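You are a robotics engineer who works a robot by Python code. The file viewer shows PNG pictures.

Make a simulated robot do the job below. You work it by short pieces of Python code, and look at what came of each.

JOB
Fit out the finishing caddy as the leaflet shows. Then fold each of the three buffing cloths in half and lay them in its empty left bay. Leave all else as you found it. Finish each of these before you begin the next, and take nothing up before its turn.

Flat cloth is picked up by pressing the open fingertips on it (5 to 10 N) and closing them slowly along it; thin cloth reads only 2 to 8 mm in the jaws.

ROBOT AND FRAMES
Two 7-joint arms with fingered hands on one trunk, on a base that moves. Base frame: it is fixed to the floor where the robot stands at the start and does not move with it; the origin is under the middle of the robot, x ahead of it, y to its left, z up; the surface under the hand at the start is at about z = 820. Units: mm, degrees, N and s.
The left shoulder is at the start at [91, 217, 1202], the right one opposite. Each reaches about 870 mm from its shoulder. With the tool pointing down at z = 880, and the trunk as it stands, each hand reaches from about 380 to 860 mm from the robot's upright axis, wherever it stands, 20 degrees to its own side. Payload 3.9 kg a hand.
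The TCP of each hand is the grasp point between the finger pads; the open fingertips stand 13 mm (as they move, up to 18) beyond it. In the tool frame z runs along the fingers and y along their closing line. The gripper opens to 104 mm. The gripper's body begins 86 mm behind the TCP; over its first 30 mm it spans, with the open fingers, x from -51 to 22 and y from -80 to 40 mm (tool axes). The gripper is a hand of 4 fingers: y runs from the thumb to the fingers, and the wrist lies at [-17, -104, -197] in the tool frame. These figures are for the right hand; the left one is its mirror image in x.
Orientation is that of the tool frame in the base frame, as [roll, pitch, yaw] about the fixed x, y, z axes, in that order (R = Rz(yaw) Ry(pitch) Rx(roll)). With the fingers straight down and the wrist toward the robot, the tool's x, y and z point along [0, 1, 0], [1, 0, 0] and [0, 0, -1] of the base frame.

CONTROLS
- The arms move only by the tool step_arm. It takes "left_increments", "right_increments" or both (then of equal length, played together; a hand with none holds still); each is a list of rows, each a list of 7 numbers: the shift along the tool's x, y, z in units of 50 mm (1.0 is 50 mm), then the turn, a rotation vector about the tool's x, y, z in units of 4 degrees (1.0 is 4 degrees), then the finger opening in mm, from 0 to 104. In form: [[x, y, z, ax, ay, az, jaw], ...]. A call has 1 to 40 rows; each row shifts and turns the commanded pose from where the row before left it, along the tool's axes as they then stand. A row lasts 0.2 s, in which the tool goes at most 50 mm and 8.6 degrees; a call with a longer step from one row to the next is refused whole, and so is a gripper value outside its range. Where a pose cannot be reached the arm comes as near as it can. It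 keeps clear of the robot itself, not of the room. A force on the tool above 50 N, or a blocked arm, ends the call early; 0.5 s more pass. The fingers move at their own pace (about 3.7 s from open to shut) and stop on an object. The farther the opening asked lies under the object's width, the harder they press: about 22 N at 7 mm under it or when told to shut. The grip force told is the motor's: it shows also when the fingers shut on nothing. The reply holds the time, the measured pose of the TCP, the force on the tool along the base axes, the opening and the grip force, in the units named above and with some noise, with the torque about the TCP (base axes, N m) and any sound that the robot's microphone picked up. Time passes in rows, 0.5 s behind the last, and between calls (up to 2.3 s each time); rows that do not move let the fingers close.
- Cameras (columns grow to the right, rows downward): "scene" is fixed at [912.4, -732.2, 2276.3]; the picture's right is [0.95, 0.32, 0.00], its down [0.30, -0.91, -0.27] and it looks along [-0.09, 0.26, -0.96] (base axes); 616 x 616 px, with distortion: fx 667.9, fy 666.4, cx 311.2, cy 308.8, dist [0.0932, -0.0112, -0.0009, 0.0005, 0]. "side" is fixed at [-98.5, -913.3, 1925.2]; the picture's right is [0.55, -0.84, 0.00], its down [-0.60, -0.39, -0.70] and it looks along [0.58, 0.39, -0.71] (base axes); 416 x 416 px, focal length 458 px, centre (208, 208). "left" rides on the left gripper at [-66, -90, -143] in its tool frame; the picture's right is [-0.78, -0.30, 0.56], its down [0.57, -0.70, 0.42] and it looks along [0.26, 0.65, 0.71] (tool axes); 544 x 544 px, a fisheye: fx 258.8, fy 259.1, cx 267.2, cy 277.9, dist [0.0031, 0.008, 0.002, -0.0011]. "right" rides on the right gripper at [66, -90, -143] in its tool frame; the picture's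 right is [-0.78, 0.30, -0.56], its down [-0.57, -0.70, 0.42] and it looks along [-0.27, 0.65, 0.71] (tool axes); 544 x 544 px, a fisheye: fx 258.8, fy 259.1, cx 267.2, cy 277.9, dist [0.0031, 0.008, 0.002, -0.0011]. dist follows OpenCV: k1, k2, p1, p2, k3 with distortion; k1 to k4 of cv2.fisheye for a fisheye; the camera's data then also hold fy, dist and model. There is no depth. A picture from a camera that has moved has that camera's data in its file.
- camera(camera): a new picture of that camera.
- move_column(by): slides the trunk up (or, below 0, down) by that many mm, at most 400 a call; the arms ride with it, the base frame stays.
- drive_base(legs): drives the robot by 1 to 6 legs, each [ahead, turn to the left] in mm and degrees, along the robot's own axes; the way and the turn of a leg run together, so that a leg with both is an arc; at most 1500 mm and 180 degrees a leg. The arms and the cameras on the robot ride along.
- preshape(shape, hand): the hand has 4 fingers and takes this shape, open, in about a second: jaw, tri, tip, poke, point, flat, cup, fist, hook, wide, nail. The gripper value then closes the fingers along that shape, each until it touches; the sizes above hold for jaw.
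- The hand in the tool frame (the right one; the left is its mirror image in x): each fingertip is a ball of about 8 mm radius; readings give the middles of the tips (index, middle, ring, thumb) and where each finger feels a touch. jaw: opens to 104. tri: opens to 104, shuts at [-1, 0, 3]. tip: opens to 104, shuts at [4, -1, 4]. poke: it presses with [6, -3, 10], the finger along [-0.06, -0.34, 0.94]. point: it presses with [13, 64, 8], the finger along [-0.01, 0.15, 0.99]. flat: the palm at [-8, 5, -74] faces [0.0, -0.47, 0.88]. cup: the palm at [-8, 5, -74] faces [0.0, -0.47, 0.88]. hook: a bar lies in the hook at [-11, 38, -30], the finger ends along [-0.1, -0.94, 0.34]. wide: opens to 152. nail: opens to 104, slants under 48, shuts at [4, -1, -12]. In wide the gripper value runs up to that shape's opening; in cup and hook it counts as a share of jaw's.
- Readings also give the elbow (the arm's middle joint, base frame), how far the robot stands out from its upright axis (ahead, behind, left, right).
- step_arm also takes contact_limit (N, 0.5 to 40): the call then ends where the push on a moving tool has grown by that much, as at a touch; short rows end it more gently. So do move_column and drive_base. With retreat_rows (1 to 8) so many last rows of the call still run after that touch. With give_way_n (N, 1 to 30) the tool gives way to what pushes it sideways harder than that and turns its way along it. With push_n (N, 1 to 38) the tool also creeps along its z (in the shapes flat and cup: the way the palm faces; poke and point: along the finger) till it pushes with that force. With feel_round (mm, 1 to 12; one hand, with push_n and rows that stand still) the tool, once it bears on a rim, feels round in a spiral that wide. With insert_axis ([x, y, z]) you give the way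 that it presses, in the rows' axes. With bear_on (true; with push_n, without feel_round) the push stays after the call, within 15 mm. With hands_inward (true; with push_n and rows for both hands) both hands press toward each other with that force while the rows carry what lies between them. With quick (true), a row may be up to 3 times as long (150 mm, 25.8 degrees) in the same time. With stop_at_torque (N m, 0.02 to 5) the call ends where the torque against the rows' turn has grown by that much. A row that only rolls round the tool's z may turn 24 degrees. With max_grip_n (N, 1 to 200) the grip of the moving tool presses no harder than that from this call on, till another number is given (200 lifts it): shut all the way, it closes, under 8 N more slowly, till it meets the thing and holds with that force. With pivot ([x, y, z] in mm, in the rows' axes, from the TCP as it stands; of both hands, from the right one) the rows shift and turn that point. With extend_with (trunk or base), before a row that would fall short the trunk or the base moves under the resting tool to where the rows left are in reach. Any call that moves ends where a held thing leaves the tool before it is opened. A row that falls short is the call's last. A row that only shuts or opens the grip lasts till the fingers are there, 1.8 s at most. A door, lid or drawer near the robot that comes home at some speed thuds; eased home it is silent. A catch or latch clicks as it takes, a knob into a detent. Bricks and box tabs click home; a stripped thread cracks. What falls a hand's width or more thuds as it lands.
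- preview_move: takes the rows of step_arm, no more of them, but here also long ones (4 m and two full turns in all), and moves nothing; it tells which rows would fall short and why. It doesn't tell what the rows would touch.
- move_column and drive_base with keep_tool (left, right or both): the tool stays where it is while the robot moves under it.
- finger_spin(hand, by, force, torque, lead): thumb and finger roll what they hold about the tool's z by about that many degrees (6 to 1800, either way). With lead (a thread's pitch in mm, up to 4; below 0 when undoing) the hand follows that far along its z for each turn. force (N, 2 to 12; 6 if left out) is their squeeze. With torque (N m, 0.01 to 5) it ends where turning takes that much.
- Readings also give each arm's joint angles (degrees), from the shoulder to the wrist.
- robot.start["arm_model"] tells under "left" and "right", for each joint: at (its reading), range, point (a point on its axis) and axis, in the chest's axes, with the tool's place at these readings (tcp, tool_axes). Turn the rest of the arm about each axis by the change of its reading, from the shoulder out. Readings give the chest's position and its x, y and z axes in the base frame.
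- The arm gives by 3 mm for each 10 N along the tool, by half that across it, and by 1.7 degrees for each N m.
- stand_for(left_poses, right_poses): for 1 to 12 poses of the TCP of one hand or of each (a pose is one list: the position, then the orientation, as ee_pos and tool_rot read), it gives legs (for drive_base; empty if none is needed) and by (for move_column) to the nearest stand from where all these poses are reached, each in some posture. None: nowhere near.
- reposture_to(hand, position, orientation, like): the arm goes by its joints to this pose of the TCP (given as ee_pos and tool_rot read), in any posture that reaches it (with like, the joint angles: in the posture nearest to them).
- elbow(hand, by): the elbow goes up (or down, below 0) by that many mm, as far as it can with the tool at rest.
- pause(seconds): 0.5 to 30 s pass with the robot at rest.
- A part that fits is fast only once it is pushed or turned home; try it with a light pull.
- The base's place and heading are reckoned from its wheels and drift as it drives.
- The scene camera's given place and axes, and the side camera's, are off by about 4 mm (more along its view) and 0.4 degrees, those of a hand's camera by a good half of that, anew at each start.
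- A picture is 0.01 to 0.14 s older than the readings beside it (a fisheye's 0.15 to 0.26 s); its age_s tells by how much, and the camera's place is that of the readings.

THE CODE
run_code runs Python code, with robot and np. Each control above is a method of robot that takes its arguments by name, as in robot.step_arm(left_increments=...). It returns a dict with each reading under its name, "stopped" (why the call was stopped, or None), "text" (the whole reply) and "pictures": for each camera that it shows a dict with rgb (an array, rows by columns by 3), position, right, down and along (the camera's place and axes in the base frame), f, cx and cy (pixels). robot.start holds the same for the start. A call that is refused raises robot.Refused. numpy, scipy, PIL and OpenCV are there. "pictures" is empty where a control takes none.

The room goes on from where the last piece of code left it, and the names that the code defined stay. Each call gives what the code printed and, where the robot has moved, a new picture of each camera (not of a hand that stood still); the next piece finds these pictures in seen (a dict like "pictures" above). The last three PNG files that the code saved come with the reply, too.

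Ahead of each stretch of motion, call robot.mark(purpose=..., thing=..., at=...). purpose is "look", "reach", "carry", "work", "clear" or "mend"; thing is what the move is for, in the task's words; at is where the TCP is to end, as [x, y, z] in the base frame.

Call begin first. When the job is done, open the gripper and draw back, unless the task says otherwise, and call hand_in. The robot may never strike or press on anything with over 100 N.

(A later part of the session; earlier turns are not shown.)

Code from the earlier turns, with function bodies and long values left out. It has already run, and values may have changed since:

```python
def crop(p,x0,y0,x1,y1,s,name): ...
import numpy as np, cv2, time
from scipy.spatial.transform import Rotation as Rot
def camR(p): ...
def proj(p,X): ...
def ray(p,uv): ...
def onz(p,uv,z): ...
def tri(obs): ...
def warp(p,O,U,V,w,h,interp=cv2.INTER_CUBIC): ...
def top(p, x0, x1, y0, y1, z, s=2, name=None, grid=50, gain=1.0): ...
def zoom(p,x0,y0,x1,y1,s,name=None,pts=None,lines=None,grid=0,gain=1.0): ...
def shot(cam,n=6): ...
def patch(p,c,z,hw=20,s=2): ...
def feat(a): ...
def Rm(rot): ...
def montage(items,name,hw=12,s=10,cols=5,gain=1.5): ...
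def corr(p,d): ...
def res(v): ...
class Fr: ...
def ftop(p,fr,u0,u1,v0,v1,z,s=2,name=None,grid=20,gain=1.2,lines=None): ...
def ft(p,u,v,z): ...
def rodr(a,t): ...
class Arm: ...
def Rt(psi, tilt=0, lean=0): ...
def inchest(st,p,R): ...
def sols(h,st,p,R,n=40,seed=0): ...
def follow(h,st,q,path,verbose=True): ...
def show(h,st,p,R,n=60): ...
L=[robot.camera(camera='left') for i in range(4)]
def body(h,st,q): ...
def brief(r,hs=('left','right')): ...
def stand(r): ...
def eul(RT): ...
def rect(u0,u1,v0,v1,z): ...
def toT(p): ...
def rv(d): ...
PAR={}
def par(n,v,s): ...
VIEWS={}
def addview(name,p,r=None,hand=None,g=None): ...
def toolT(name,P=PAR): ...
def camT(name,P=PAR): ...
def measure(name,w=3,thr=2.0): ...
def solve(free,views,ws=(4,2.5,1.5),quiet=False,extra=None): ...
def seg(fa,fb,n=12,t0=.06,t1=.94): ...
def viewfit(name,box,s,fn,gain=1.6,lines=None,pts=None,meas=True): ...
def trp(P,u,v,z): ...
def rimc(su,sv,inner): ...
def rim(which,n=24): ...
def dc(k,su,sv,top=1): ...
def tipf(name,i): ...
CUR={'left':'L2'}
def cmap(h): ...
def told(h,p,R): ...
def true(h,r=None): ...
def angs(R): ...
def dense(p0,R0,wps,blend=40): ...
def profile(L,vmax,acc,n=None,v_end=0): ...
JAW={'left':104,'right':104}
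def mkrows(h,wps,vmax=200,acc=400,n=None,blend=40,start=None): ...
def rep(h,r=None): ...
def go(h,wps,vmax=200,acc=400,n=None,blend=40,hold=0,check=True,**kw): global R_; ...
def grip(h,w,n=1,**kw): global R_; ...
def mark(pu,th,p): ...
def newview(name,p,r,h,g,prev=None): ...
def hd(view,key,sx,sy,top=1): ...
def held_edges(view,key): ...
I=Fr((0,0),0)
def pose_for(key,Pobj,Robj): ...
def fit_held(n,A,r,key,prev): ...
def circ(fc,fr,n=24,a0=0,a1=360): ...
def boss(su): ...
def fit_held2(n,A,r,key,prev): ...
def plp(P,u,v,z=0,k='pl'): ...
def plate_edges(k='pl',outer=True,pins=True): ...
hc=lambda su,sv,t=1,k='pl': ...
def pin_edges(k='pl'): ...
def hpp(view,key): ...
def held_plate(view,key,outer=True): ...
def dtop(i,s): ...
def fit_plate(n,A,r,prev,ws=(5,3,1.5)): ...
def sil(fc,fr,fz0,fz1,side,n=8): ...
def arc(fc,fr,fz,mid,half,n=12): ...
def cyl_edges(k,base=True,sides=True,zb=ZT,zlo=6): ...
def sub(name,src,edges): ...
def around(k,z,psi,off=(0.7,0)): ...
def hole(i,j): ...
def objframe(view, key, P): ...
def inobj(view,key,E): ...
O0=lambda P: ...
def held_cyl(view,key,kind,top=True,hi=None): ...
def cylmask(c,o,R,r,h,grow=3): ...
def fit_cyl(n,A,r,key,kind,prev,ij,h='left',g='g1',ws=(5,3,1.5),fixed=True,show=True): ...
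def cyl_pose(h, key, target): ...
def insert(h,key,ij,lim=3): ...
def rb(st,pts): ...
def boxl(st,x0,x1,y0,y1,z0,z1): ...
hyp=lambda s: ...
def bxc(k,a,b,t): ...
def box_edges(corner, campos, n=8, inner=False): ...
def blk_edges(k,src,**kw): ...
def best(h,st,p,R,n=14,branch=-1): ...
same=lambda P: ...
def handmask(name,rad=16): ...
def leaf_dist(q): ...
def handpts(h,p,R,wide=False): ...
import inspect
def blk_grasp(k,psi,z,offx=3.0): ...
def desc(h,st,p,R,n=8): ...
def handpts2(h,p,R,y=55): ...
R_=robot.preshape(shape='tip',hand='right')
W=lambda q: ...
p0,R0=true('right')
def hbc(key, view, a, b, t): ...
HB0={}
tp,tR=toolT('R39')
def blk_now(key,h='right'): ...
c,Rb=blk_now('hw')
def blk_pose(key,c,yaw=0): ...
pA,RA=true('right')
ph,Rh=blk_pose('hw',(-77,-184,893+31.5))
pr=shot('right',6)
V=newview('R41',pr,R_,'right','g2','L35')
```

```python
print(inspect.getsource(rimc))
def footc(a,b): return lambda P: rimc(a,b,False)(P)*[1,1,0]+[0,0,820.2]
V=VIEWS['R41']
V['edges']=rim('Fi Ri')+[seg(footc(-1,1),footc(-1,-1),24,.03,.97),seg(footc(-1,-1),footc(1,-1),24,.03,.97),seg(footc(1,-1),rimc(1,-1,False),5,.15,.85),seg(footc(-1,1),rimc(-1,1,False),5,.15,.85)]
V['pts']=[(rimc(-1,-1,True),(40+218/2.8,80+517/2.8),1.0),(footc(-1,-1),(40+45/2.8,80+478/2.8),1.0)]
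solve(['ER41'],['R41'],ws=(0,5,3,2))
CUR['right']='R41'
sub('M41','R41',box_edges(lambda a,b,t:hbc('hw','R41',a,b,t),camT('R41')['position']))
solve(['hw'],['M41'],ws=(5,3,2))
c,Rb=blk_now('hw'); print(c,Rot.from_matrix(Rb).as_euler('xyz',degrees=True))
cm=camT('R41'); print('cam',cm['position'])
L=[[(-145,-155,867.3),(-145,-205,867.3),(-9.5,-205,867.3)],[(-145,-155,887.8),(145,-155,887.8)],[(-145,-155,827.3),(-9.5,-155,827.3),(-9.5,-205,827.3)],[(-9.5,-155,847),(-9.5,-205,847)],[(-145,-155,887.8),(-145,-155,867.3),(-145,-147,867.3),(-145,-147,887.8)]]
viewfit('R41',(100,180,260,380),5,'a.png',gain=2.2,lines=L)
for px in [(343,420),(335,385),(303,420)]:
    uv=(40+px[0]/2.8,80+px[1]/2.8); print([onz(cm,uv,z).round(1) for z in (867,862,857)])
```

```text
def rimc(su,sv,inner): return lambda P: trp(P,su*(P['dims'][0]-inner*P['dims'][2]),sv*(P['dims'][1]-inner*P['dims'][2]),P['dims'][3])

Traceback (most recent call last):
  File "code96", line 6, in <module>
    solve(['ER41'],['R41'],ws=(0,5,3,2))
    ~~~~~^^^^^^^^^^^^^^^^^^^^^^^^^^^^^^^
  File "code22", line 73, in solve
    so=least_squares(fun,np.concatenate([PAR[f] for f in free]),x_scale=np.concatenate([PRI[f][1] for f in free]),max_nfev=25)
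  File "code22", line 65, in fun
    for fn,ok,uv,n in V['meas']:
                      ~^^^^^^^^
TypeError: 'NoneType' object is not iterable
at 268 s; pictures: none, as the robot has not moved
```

```python
V['meas']=[]
solve(['ER41'],['R41'],ws=(0,5,3,2))
CUR['right']='R41'
sub('M41','R41',box_edges(lambda a,b,t:hbc('hw','R41',a,b,t),camT('R41')['position']))
solve(['hw'],['M41'],ws=(5,3,2))
c,Rb=blk_now('hw'); print(c,Rot.from_matrix(Rb).as_euler('xyz',degrees=True))
cm=camT('R41'); print('cam',cm['position'])
L=[[(-145,-155,867.3),(-145,-205,867.3),(-9.5,-205,867.3)],[(-145,-155,887.8),(145,-155,887.8)],[(-145,-155,827.3),(-9.5,-155,827.3),(-9.5,-205,827.3)],[(-9.5,-155,847),(-9.5,-205,847)],[(-145,-155,887.8),(-145,-155,867.3),(-145,-147,867.3),(-145,-147,887.8)]]
viewfit('R41',(100,180,260,380),5,'a.png',gain=2.2,lines=L)
viewfit('R41',(40,80,330,430),2.8,'b.png',gain=2)
for px in [(343,420),(335,385),(303,420)]:
    uv=(40+px[0]/2.8,80+px[1]/2.8); print([onz(cm,uv,z).round(1) for z in (867,862,857)])
```

```text
ER41 [-8.34  0.74 -3.82  0.17  0.07  0.32] +- [0.4 0.3 0.5 0.1 0.1 0. ]
rms 0.45
hw [21.37 -3.16 17.82  0.07 -1.34 -1.23] +- [0.1 0.4 0.7 0.3 0.4 0.4]
rms 0.41
[ -80.67242972 -182.58382161  924.42052717] [-0.76833942 -0.43156839  0.89847935]
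cam [-238.47198893 -269.5289294   980.98474939]
[array([-134.9, -158.6,  867. ]), array([-130.4, -153.8,  862. ]), array([-125.9, -148.9,  857. ])]
[array([-145.1, -157.6,  867. ]), array([-141. , -152.6,  862. ]), array([-136.9, -147.7,  857. ])]
[array([-144.6, -171.3,  867. ]), array([-140.5, -167. ,  862. ]), array([-136.4, -162.7,  857. ])]
at 268 s; pictures: a.png, b.png
```

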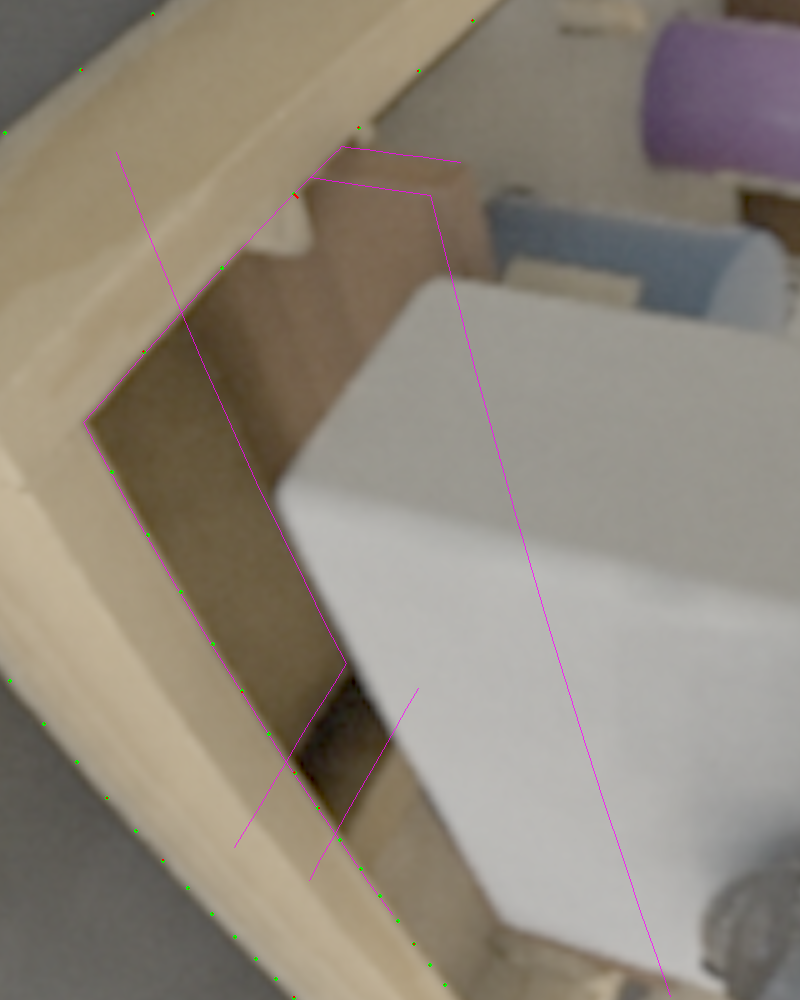

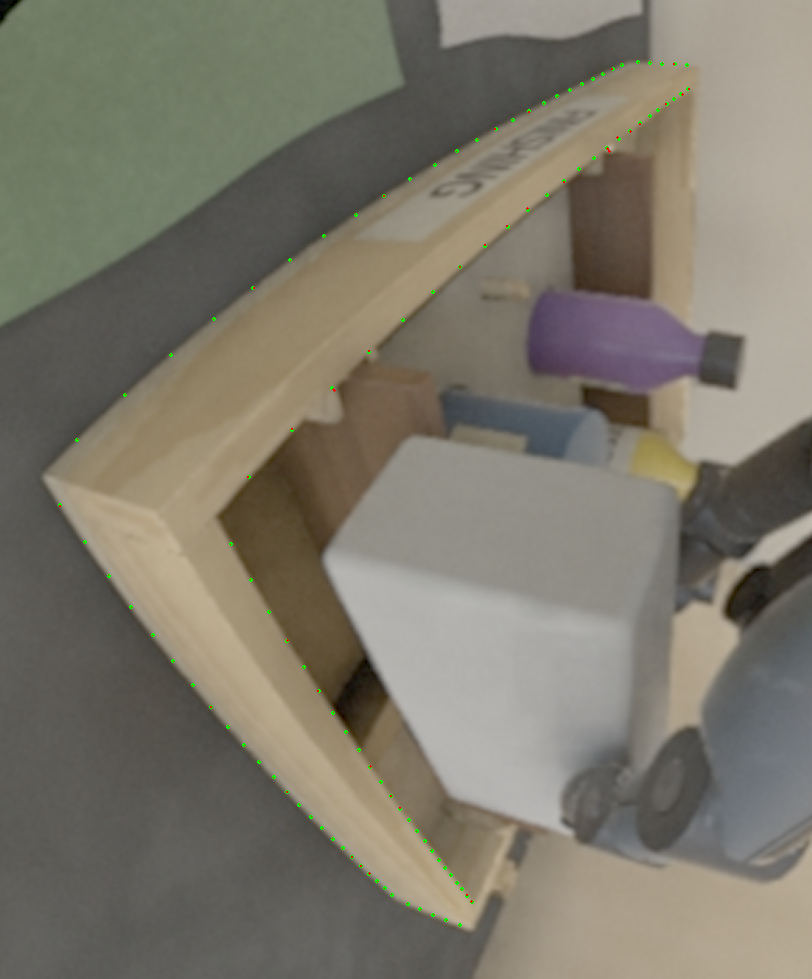

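```python
p1,R1=blk_pose('hw',(-73.5,-181.5,827.3+31.7+52))
p2,_=blk_pose('hw',(-73.5,-181.5,827.3+31.7+19))
tips=np.array(R_['right_fingertips']); print('index at the end',p2+R1@tips[0],'thumb',p2+R1@tips[3])
go('right',[(p1,R1,30,5),(p2,R1,30)],vmax=24,acc=150,contact_limit=2.5)
c,Rb=blk_now('hw'); print(c,'bottom',c[2]-31.7)
```

```text
index at the end [ -76.64207554 -156.52192087  896.94198552] thumb [ -73.13973325 -206.82173486  903.40668282]
11 rows
t 273.6 right T [ -75.2 -179.5  906.9] ang [ 87.2  -53.73  -1.68] F [-0.4  0.1  0.4] M [ 0.04 -0.15 -0.14] w 34.4 gf 12.0 | stopped: stopped in row 11 (right hand): the force on the tool changed by as much as was asked; the commanded pose now lies on the row's line, as far along as the tool got
    q [3.7, 14.5, -57.5, 123.6, -27.5, -63.2, -24.4] elbow [-318. -581.  898.] chest z 1182.9
    >> right_touch: [[8.8, 19.1, 5.2], -, -, [-1.5, -22.6, 2.2]]
    >> right joints allow a turn about the tool's z of: [80.0, -200.0]
    >> stopped in row 11 (right hand): the force on the tool changed by as much as was asked; the commanded pose now lies on the row's line, as far along as the tool got
[ -73.50446283 -182.19953998  879.05682286] bottom 847.3568228557418
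at 274 s; pictures: scene, right, side
```

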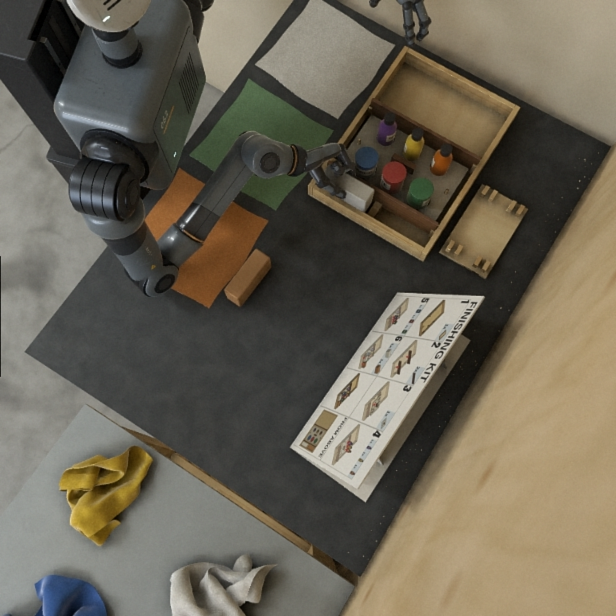

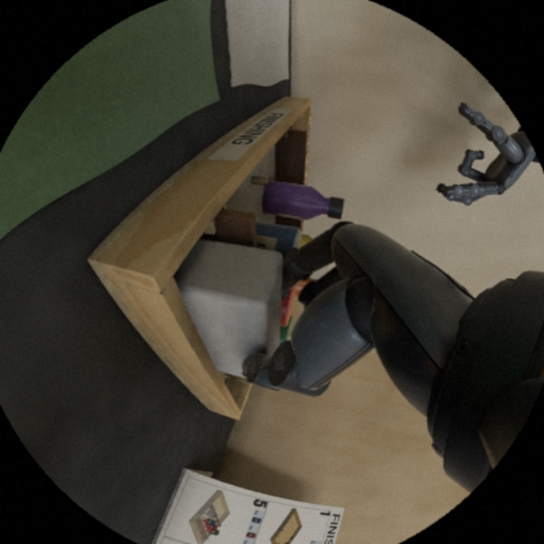

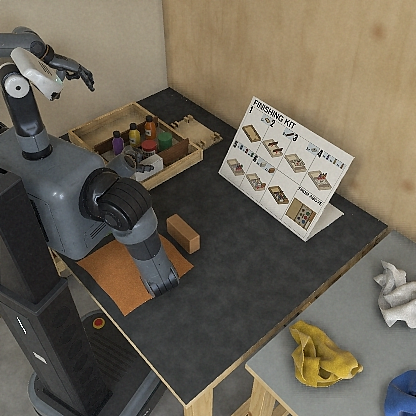

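```python
p0,R0=true('right')
mark('clear','white block',p0+[0,0,80])
go('right',[(p0+[0,0,1.0],R0,48)],vmax=20,acc=100,n=2,hold=2)
print(R_['right_fingertips'])
```

```text
4 rows
t 276.6 right T [ -75.5 -178.7  908.1] ang [ 87.4  -53.73  -1.48] F [-0.7  0.4 -0.6] M [-0.   -0.15 -0.12] w 51.1 gf 0.0 | stopped: None
    q [3.9, 14.4, -57.6, 123.7, -27.4, -63.5, -24.6] elbow [-317. -581.  898.] chest z 1182.9
    >> left_mean force: [-0.61, -0.93, 0.14]
    >> right_mean force: [-0.64, 0.62, -0.59]
    >> right joints allow a turn about the tool's z of: [80.0, -200.0]
[[10.5, 30.7, 3.9], [-10.7, -3.8, -46.0], [-29.7, -7.0, -54.3], [0.3, -32.9, 3.6]]
at 277 s; pictures: scene, right, side
```

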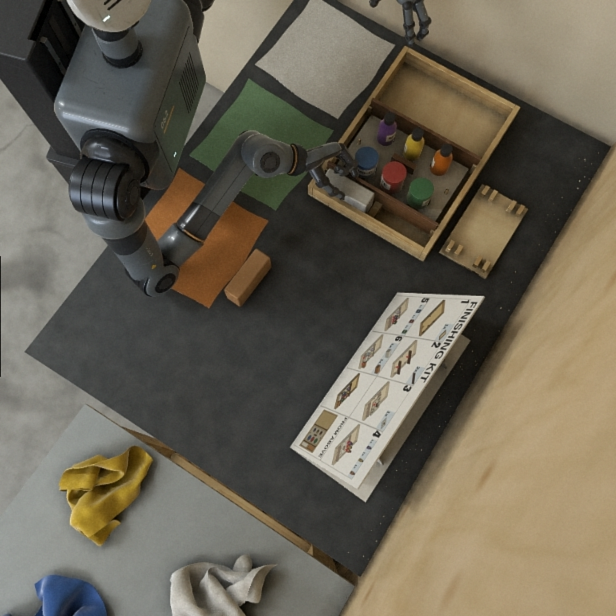

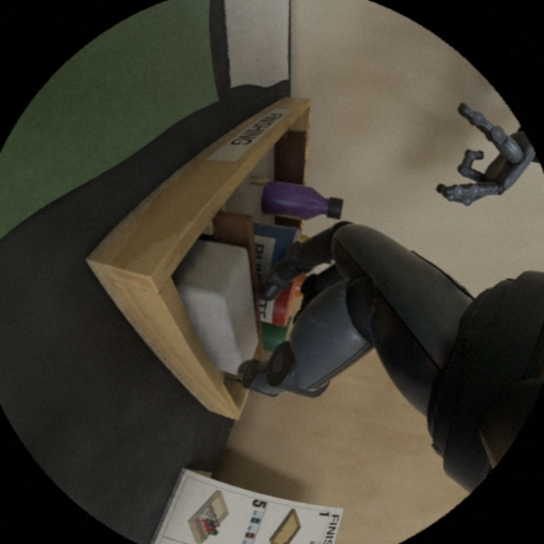

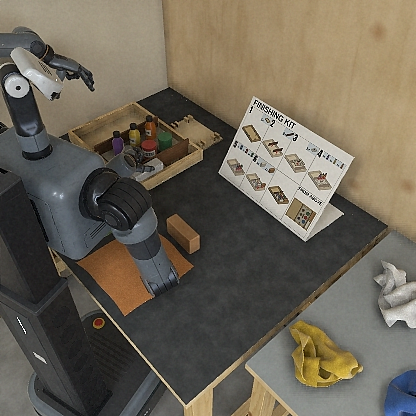

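```python
pr=shot('right',5); V=newview('R42',pr,R_,'right','g2','R41')
V['edges']=VIEWS['R41']['edges']; solve(['ER42'],['R42'],ws=(4,3,2)); CUR['right']='R42'
def bbox(c,yaw=0,z0=827.3,h=63.3):
    R=rv([0,0,yaw]); C=lambda a,b,t: R@[a*59.2,b*19.4,0]+[c[0],c[1],z0+t*h]
    return [[C(a,b,t) for a,b in((1,1),(1,-1),(-1,-1),(-1,1),(1,1))] for t in (0,1)]+[[C(a,b,0),C(a,b,1)] for a in(1,-1) for b in(1,-1)]
viewfit('R42',(130,190,310,420),4,'a.png',gain=2.2,lines=bbox((-73.5,-182)))
def rows2(wL,wR,vmax=200,acc=400,dL=0,dR=0,same=False,blend=40):
    a,pa=mkrows('left',wL,vmax,acc,None,blend); b,pb=mkrows('right',wR,vmax,acc,None,blend)
    if same:
        n=max(len(a),len(b)); a,pa=mkrows('left',wL,vmax,acc,n,blend); b,pb=mkrows('right',wR,vmax,acc,n,blend)
    a=[[0]*6+[a[0][6]]]*dL+a; b=[[0]*6+[b[0][6]]]*dR+b
    n=max(len(a),len(b)); a+=[[0]*6+[a[-1][6]]]*(n-len(a)); b+=[[0]*6+[b[-1][6]]]*(n-len(b))
    return a,b
pl,Rl=true('left'); p0,R0=true('right'); print(pl,angs(Rl),JAW)
wR=[(p0+[0,0,60],R0,60,40),((70,-430,1010),Rt(55,-20,0),60,140),((20,-740,1010),Rt(10,0,0),60)]
wL=[((-40,-190,1060),Rt(-20),64,140),((-150,-468,925),Rt(-2.5),64)]
a,b=rows2(wL,wR,vmax=230,dL=5); print(len(a))
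print(robot.preview_move(left_increments=a,right_increments=b)['text'])
```

```text
ER42 [-8.38  0.52 -3.82  0.14  0.12  0.3 ] +- [0.3 0.2 0.3 0.1 0.1 0.1]
rms 0.46
[-144.29538211   96.13143271 1092.11026803] [-12.70998653  -0.32100746   0.09138771] {'left': 104.0, 'right': 48.0}
23
every row is in reach
left fingertips at the last pose, as now bent (base frame): [[697.0, -360.0, 919.0], [706.0, -339.0, 919.0], [649.0, -301.0, 977.0], [589.0, -313.0, 922.0]]
right fingertips at the last pose, as now bent (base frame): [[780.0, -633.0, 1009.0], [743.0, -651.0, 1059.0], [739.0, -669.0, 1067.0], [715.0, -637.0, 1010.0]]
at 281 s; pictures: scene, side, a.png
```

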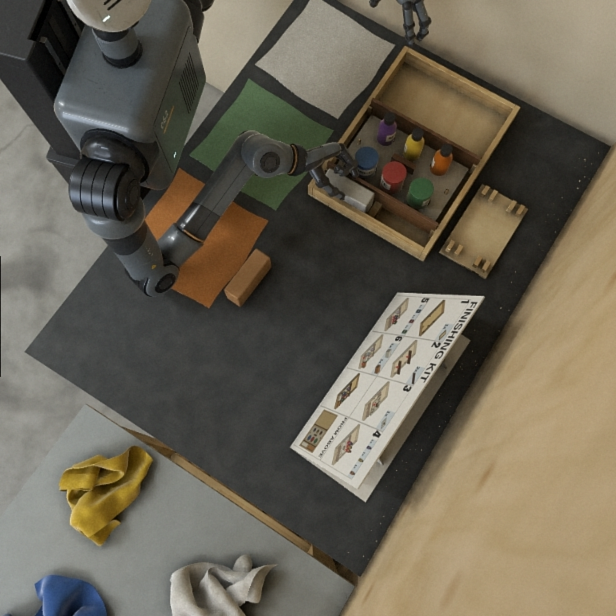

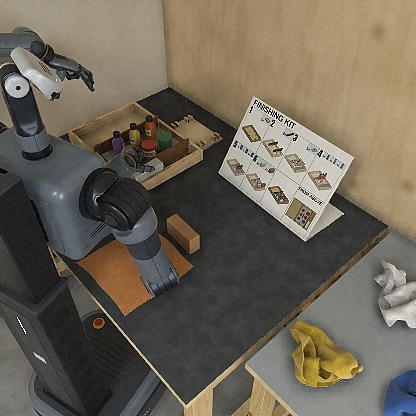

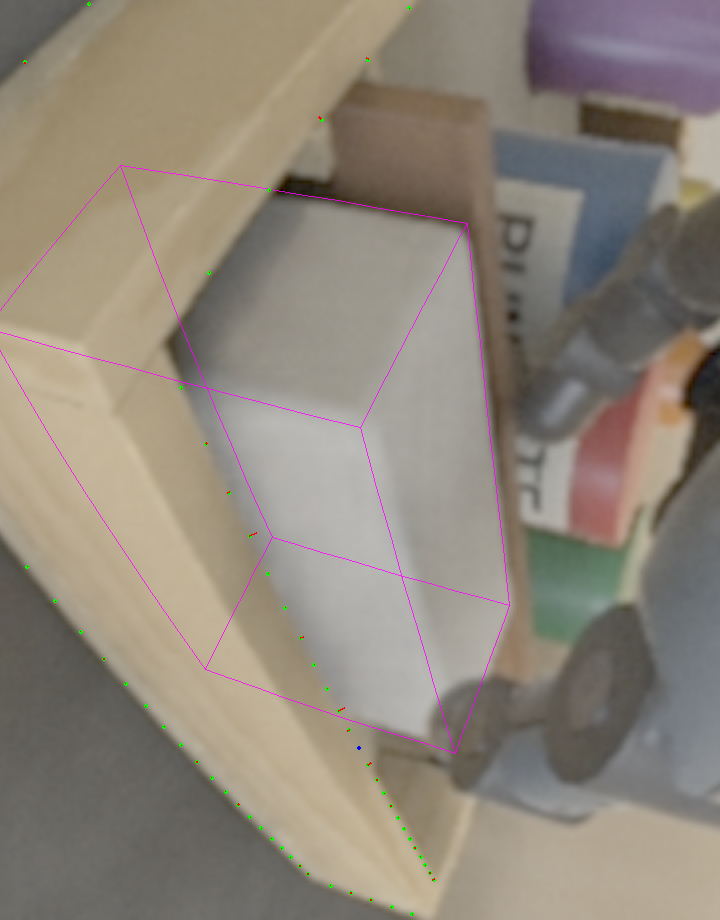

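```python
def go2(wL,wR,vmax=200,acc=400,dL=0,dR=0,same=False,blend=40,hold=0,check=True,**kw):
    global R_
    a,b=rows2(wL,wR,vmax,acc,dL,dR,same,blend)
    a+=[[0]*6+[a[-1][6]]]*hold; b+=[[0]*6+[b[-1][6]]]*hold
    if check:
        pv=robot.preview_move(left_increments=a,right_increments=b)
        if not pv['text'].startswith('every row'): print(pv['text']); raise SystemExit('not moved')
    R_=robot.step_arm(left_increments=a,right_increments=b,**kw); JAW['left']=a[-1][6]; JAW['right']=b[-1][6]
    print(len(a),'rows'); rep('left'); rep('right'); return R_
mark('reach','brown block',(-151,-473,877))
go2(wL,wR,vmax=230,dL=6)
print(R_['left_fingertips'])
```

```text
24 rows
t 287.6 left T [-150.  -469.   925.4] ang [-2.61  0.13  0.13] F [-0.  -0.7  0.5] M [0.12 0.05 0.04] w 64.8 gf 0.0 | stopped: None
    q [73.4, 4.9, -86.5, 117.6, 32.7, -99.9, 103.1] elbow [-211. -100. 1096.] chest z 1182.9
    >> left joints allow a turn about the tool's z of: [190.0, 0.0]
    >> right joints allow a turn about the tool's z of: [60.0, -190.0]
t 287.6 right T [  19.6 -741.1 1008.8] ang [ 9.91  0.06 -0.01] F [ 0.8 -0.1 -0.1] M [0.03 0.09 0.02] w 58.5 gf 0.1 | stopped: None
    q [-6.8, 37.5, 43.9, 127.8, 50.8, -101.5, 0.2] elbow [-319. -735.  966.] chest z 1182.9
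    >> left joints allow a turn about the tool's z of: [190.0, 0.0]
    >> right joints allow a turn about the tool's z of: [60.0, -190.0]
[[-10.5, 40.0, 3.8], [10.3, 39.8, 3.3], [30.2, -7.2, -54.9], [-0.3, -40.7, 3.6]]
at 288 s; pictures: scene, right, left, side
```

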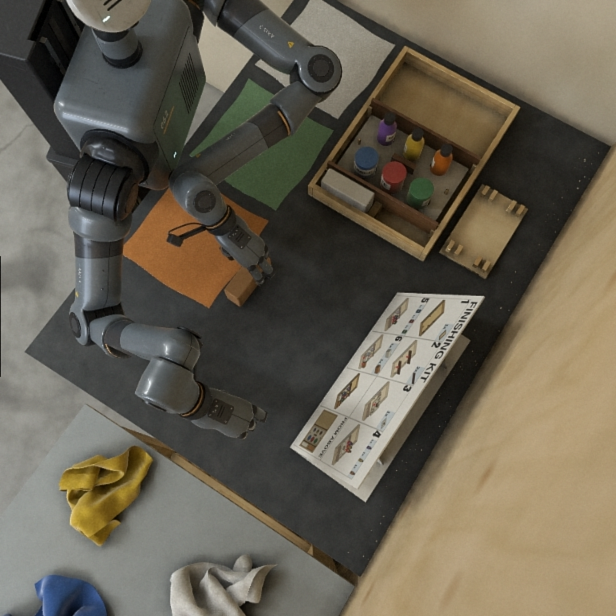

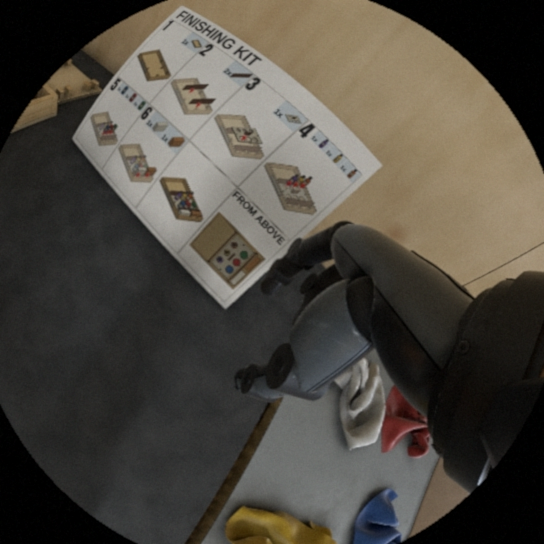

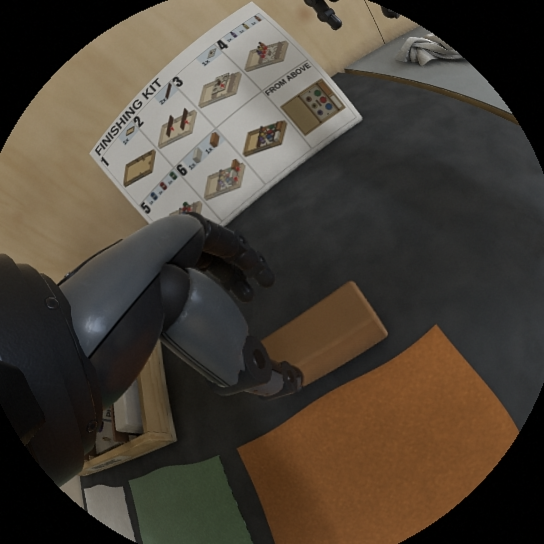

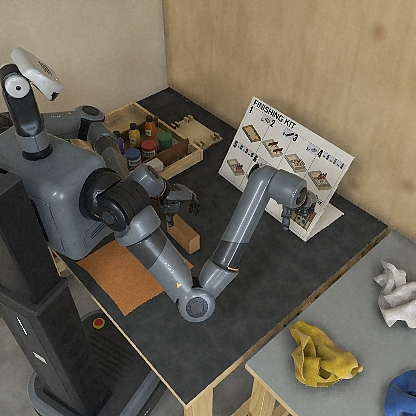

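```python
pl_=shot('left',5); V=newview('L43',pl_,R_,'left','g2','L33')
V['edges']=blk_edges('brown','L43',inner=False)
solve(['EL43'],['L43'],ws=(9,6,3,2)); CUR['left']='L43'
print(true('left')[0],angs(true('left')[1]),PAR['brown'])
viewfit('L43',(130,240,460,500),3,'a.png',gain=1.8,pts=[PAR[k] for k in('PoBL','PoBR','PgBR')]+[rimc(-1,-1,False)(PAR)])
pr=shot('right',4); newview('R43',pr,R_,'right','g2','R34')
sc=shot('scene'); addview('sc43',sc,g='scene')
ftop(camT('sc43'),I,-180,180,-240,240,880,2.2,'b.png',grid=0)
```

```text
EL43 [-1.19  0.9   0.48  0.11  0.22  0.12] +- [0.7 0.4 1.  0.2 0.3 0.2]
rms 0.47
[-148.61929701 -467.59989682  923.48162671] [-2.96931998  0.50000228  0.6221989 ] [-151.11357107 -473.01188592   87.48314856]
at 288 s; pictures: a.png, b.png
```

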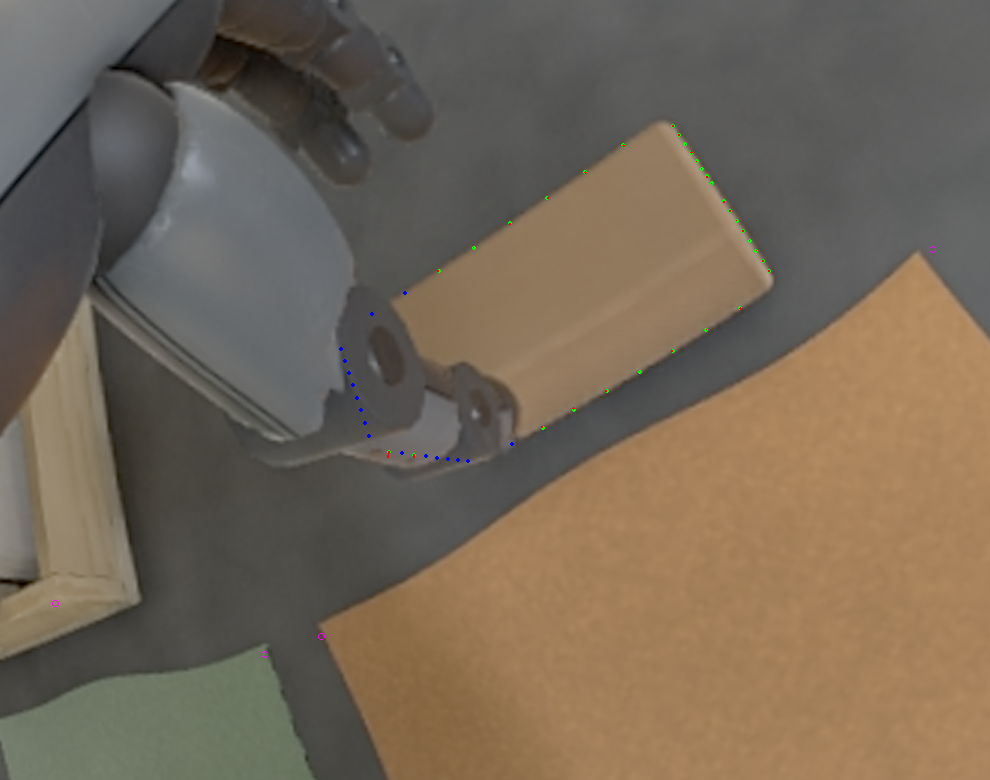

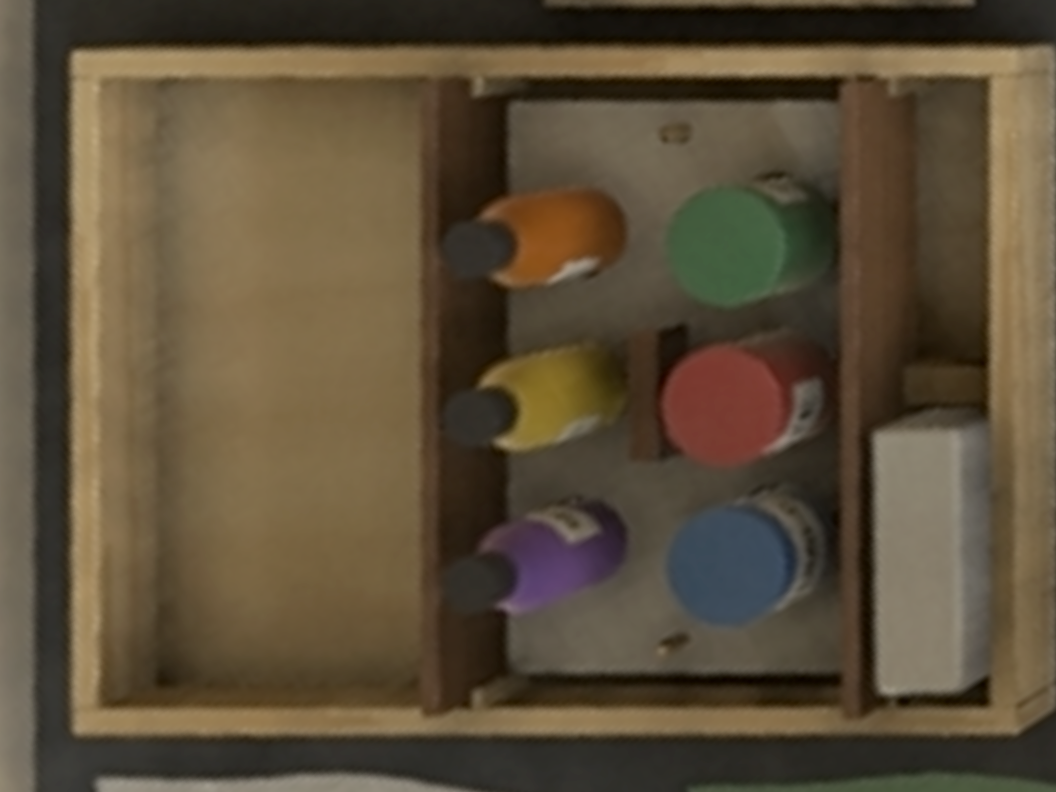

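```python
Rg=Rt(PAR['brown'][2]-90); pg=np.array([PAR['brown'][0],PAR['brown'][1],879.3])
wps=[(pg+[0,0,22],Rg,58,12),(pg,Rg,58,0),(pg+[0,0,45],Rg,30,30),((-20,-380,965),Rt(-45),30,100),((73,-186,952),Rt(-90),30,0),((73,-181,898),Rt(-90),30)]
rows,_=mkrows('left',wps,vmax=200); print(len(rows),robot.preview_move(left_increments=rows)['text'])
go('left',wps[:2],vmax=70,acc=250)
grip('left',30,max_grip_n=17)
```

```text
20 every row is in reach
left fingertips at the last pose, as now bent (base frame): [[913.0, -145.0, 893.0], [933.0, -150.0, 894.0], [963.0, -109.0, 951.0], [943.0, -69.0, 894.0]]
5 rows
t 288.9 left T [-151.1 -472.2  878.6] ang [-2.47  0.   -0.28] F [-0.1 -0.9  0.3] M [0.13 0.01 0.07] w 58.1 gf 0.0 | stopped: None
    q [70.8, 3.6, -93.0, 114.0, 27.3, -96.0, 106.2] elbow [-217. -103. 1080.] chest z 1182.9
    >> left joints allow a turn about the tool's z of: [90.0, 0.0]
t 290.2 left T [-151.2 -472.2  878.8] ang [-2.57  0.   -0.28] F [-0.4 -0.6  0.1] M [ 0.09 -0.02  0.04] w 34.0 gf 15.2 | stopped: None
    q [70.8, 3.7, -92.9, 114.1, 27.3, -95.9, 106.1] elbow [-217. -103. 1080.] chest z 1182.9
    >> left_mean force: [-0.36, -0.85, 0.27]
    >> left_touch: [[-9.1, 19.3, 3.4], [10.7, 18.9, 3.8], -, [0.7, -21.0, 2.9]]
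    >> right_mean force: [0.73, -0.27, -0.16]
    >> left joints allow a turn about the tool's z of: [90.0, 0.0]
    tips [[-8.4, 23.7, 3.3], [10.8, 24.1, 4.4], [30.0, -7.0, -58.6], [0.1, -27.2, 2.4]]
at 290 s; pictures: scene, left, side
```

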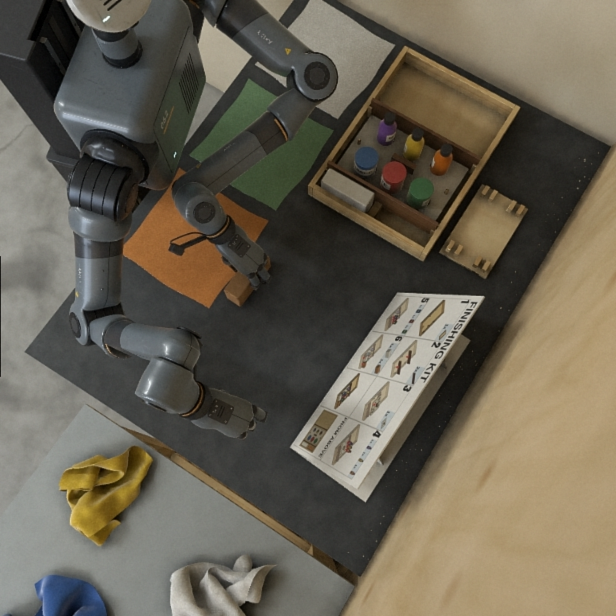

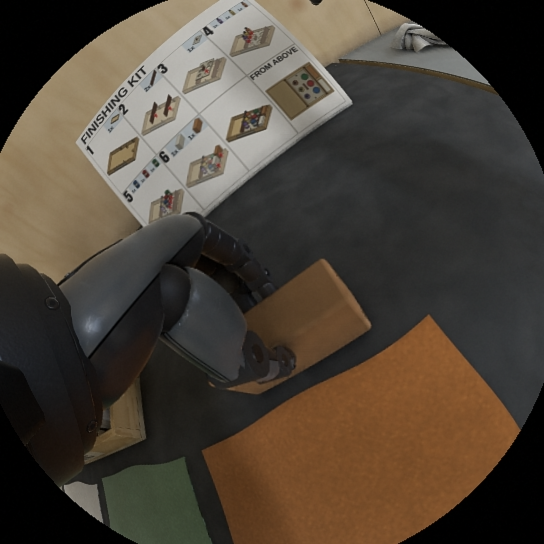

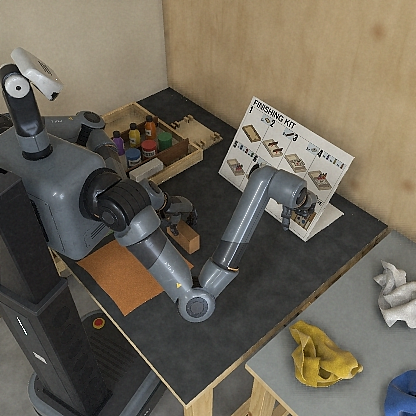

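```python
pl_=shot('left',4); V=newview('L44',pl_,R_,'left','g2','L43')
tp,tR=toolT('L44'); Rb=rv([0,0,PAR['brown'][2]])
HB0['hb']=tR.T@Rb
par('hb',np.r_[tR.T@(np.array([PAR['brown'][0],PAR['brown'][1],819.6+31.5])-tp),0,0,0],[2,1.5,1.5,3,1.5,3])
PAR['hb'][1]=-0.9
V['edges']=box_edges(lambda a,b,t:hbc('hb','L44',a,b,t),camT('L44')['position'])
solve(['hb'],['L44'],ws=(5,3,2))
viewfit('L44',(170,230,400,420),4,'a.png',gain=1.8)
ph,Rh=blk_pose('hb',(73.5,-185,897+31.7)); print(ph,angs(Rh))
p0,R0=true('left')
mark('carry','brown block',(73.5,-181,899))
go('left',[(p0+[4,0,50],R0,30,30),((-25,-370,968),Rt(-45),30,110),(ph,Rh,30)],vmax=180,acc=300)
```

```text
hb [ 1.88 -0.75 27.48 -0.66 -0.26 -0.2 ] +- [0.1 0.5 0.9 0.7 0.3 0.3]
rms 0.37
[  71.48994207 -185.93123226  956.1655853 ] [-90.25305159   0.26287899   0.38682206]
19 rows
t 294.5 left T [  71.3 -185.9  955.5] ang [-89.97   0.08   0.21] F [-0.3 -0.8 -0.3] M [ 0.13 -0.04  0.01] w 34.0 gf 13.0 | stopped: None
    q [75.3, 35.8, -62.1, 74.7, 111.7, -73.9, -59.2] elbow [-244.   42. 1162.] chest z 1182.5
    >> left_touch: [[-9.2, 19.1, 4.3], [11.4, 18.7, 4.4], -, [0.1, -21.0, 2.7]]
    >> left joints allow a turn about the tool's z of: [50.0, -230.0]
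at 295 s; pictures: scene, left, side, a.png
```

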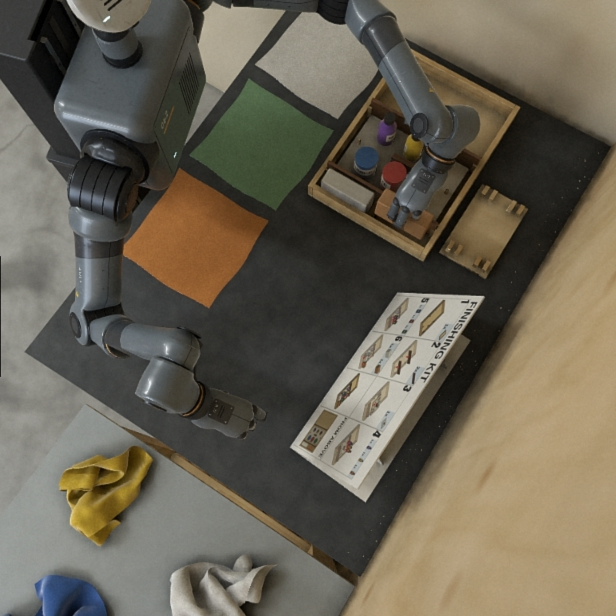

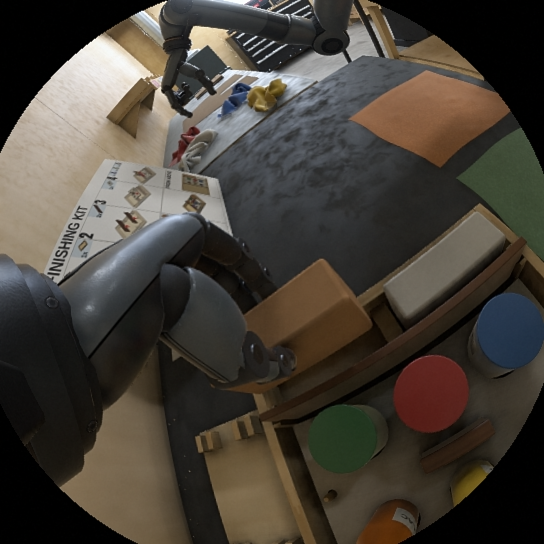

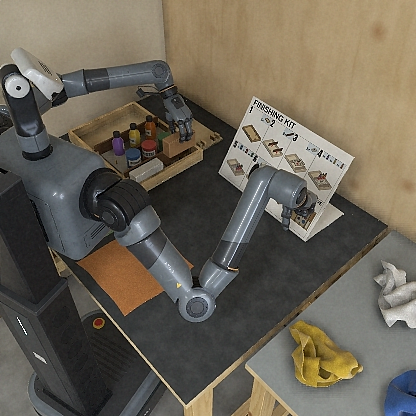

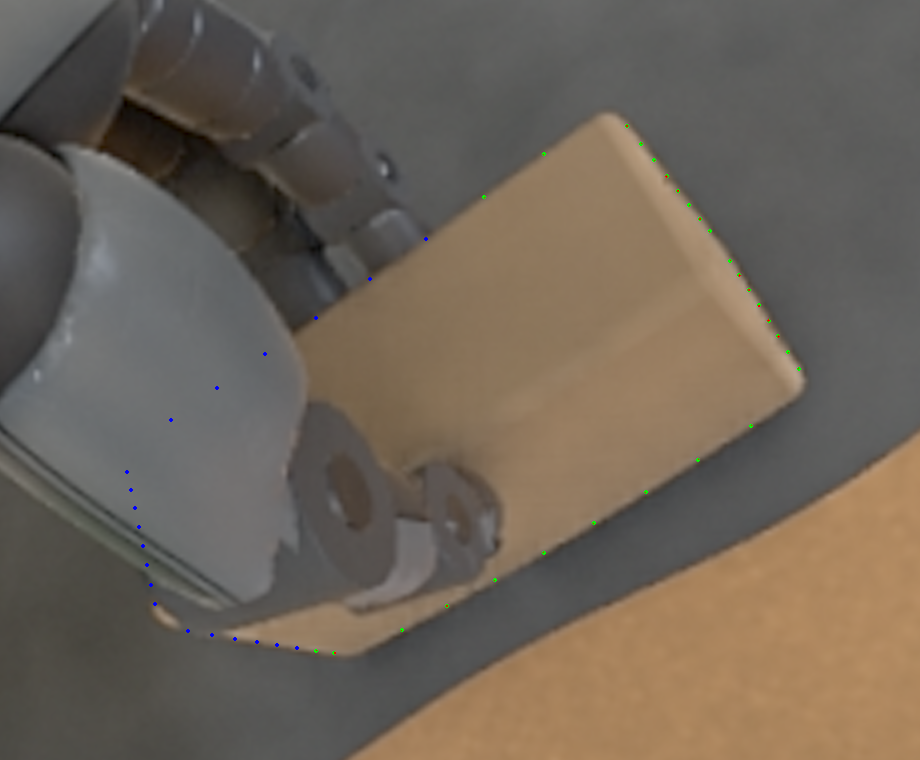

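```python
pl_=shot('left',5); V=newview('L45',pl_,R_,'left','g2','L33')
V['edges']=rim('Ro Bo Bi Fo')+[dtop(i,s) for i in (1,) for s in (1,-1)] if False else rim('Ro Bo Bi Fo')
# hide the held block and the white block
m=V['mask'].astype(np.uint8); c=camT('L45')
for f in (lambda a,b,t:hbc('hb','L45',a*1.05,b*1.15,t)(PAR), lambda a,b,t:np.array([-73.5+a*63,-182+b*23,827+t*66])):
    uv=proj(c,np.array([f(a,b,t) for a in(1,-1) for b in(1,-1) for t in(0,1)])); cv2.fillConvexPoly(m,cv2.convexHull(uv.astype(np.int32)),1)
V['mask']=m.astype(bool)
solve(['EL45'],['L45'],ws=(6,4,2.5,2)); CUR['left']='L45'
sub('M45','L45',box_edges(lambda a,b,t:hbc('hb','L45',a,b,t),camT('L45')['position'])); handmask('M45')
solve(['hb'],['M45'],ws=(3,2))
c,Rb=blk_now('hb','left'); print(c,Rot.from_matrix(Rb).as_euler('xyz',degrees=True))
ln=lambda a,b:[np.array(a)+(np.array(b)-np.array(a))*t for t in np.linspace(0,1,14)]
L=[ln((-145,-155,887.8),(145,-155,887.8)),ln((-145,-147,887.8),(145,-147,887.8)),ln((9.5,-155,847),(9.5,-205,847)),ln((-9.5,-155,847),(-9.5,-205,847)),ln((-145,-205,867.3),(145,-205,867.3))]+[[np.array([u+23*np.cos(t),-101.5+23*np.sin(t),907]) for t in np.linspace(0,6.283,30)] for u in(-72,0,72)]
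viewfit('L45',(220,180,544,544),3,'a.png',gain=2,lines=L)
```

```text
EL45 [-3.   -3.58  1.6  -0.12  0.06  0.25] +- [0.9 0.6 0.5 0.2 0.3 0.2]
rms 0.64
hb [ 1.83 -1.99 27.72 -1.03 -1.99 -0.22] +- [0.1 0.5 0.8 0.7 0.3 0.3]
rms 0.48
[  71.39282251 -188.39190798  928.8895942 ] [-0.77061426  1.74833201  0.40935011]
at 295 s; pictures: a.png
```

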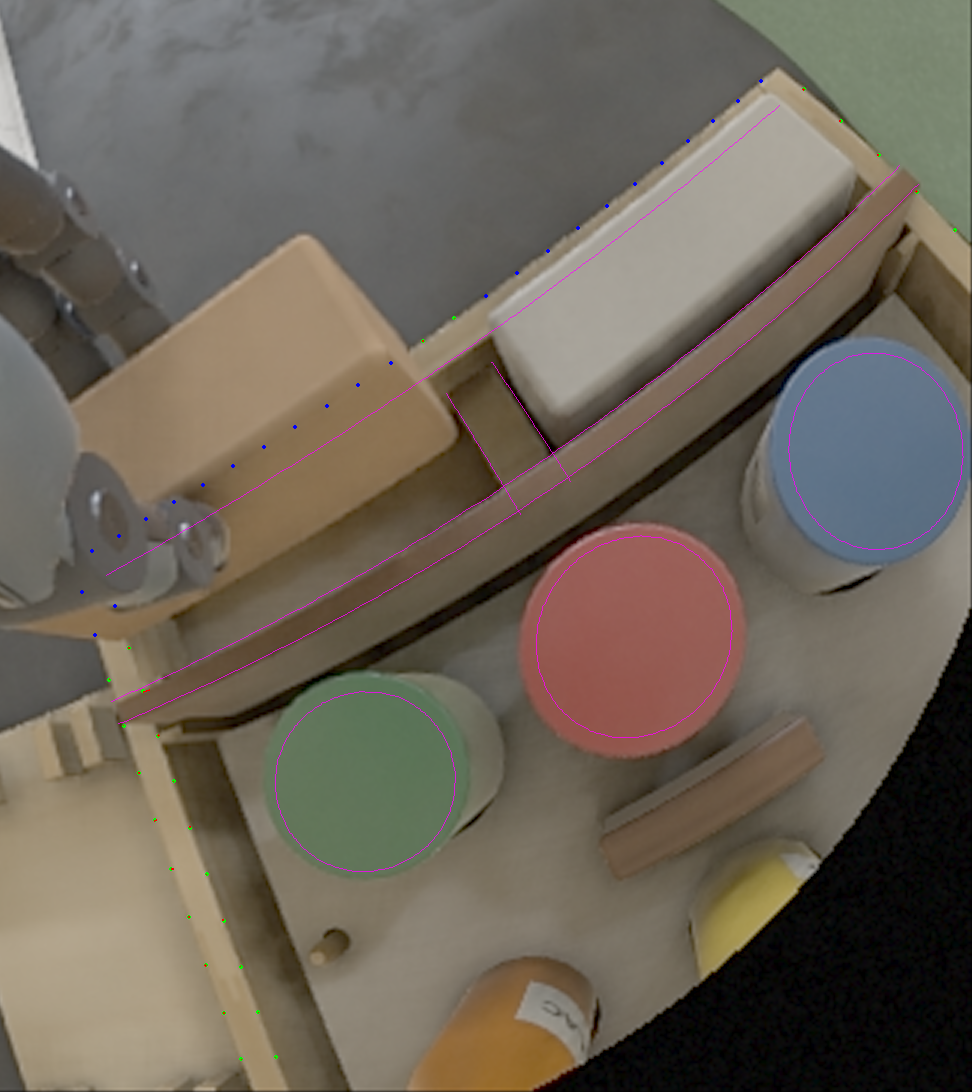

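```python
PAR['hb'][1]=-1.3; PAR['hb'][4]=-1.2
p1,R1=blk_pose('hb',(73.5,-181.3,827.3+31.7+60))
p2,_=blk_pose('hb',(73.5,-181.3,827.3+31.7+12.5))
tips=np.array(R_['left_fingertips']); print('thumb at the end',p2+R1@tips[3])
go('left',[(p1,R1,30,4),(p2,R1,30)],vmax=24,acc=150,contact_limit=2.5)
c,Rb=blk_now('hb','left'); print(c,'bottom',c[2]-31.7)
```

```text
thumb at the end [  71.34954999 -155.72455574  897.11785834]
13 rows
t 297.9 left T [  71.4 -182.7  900.8] ang [-90.34   1.14   0.68] F [-0.4 -0.4  1.1] M [ 0.13  0.01 -0.01] w 33.7 gf 12.7 | stopped: stopped in row 13 (left hand): the force on the tool changed by as much as was asked; the commanded pose now lies on the row's line, as far along as the tool got
    q [71.0, 33.5, -63.4, 72.1, 108.1, -70.9, -63.7] elbow [-246.   37. 1136.] chest z 1182.5
    >> left_touch: [[-8.8, 18.4, 4.5], [10.8, 18.0, 3.9], -, [1.2, -23.0, 3.7]]
    >> left joints allow a turn about the tool's z of: [40.0, -230.0]
    >> stopped in row 13 (left hand): the force on the tool changed by as much as was asked; the commanded pose now lies on the row's line, as far along as the tool got
[  73.78169879 -181.04167191  873.14178619] bottom 841.4417861896608
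at 298 s; pictures: scene, left, side
```

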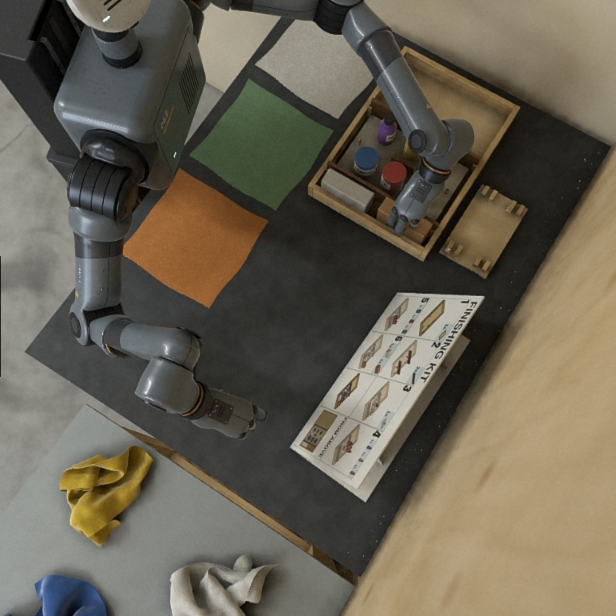

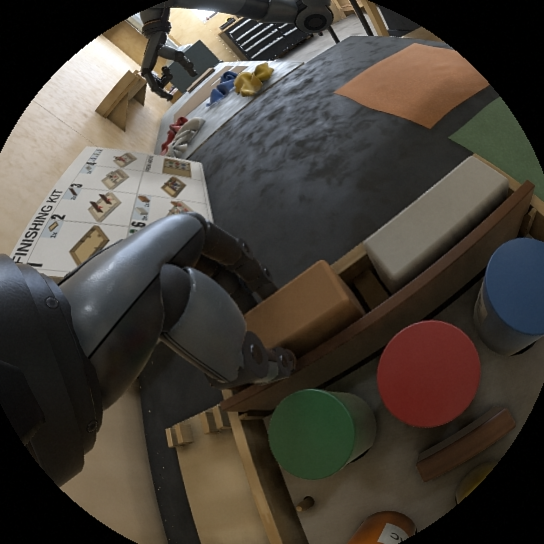

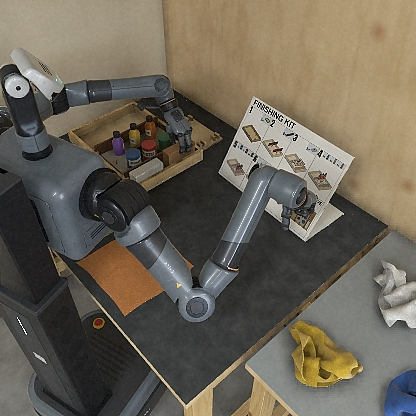

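```python
p0,R0=true('left')
mark('clear','brown block',p0+[0,0,100])
go('left',[(p0+[0,0,1.5],R0,46)],vmax=20,acc=100,n=2,hold=2)
pl_=shot('left',5); V=newview('L46',pl_,R_,'left','g2','L45'); V['edges']=rim('Bo Bi Fo')+[dtop(1,1),dtop(1,-1)]
print(PAR['dvs'])
viewfit('L46',(200,130,544,500),3,'a.png',gain=2,lines=bbox((73.5,-181.3)),meas=False)
```

```text
4 rows
t 299.8 left T [  70.9 -183.3  902.4] ang [-90.24   1.14   0.68] F [-0.2 -0.9  0. ] M [ 0.12 -0.02 -0.01] w 45.5 gf 0.1 | stopped: None
    q [71.0, 33.7, -63.3, 72.5, 108.2, -71.0, -63.5] elbow [-246.   37. 1136.] chest z 1182.5
    >> left_mean force: [-0.18, -0.59, 0.2]
    >> right_mean force: [0.87, -0.17, -0.21]
    >> left joints allow a turn about the tool's z of: [40.0, -230.0]
[  40.99394541 -151.34784356  887.79955293   40.48989787 -150.94346644]
at 300 s; pictures: scene, left, side, a.png
```

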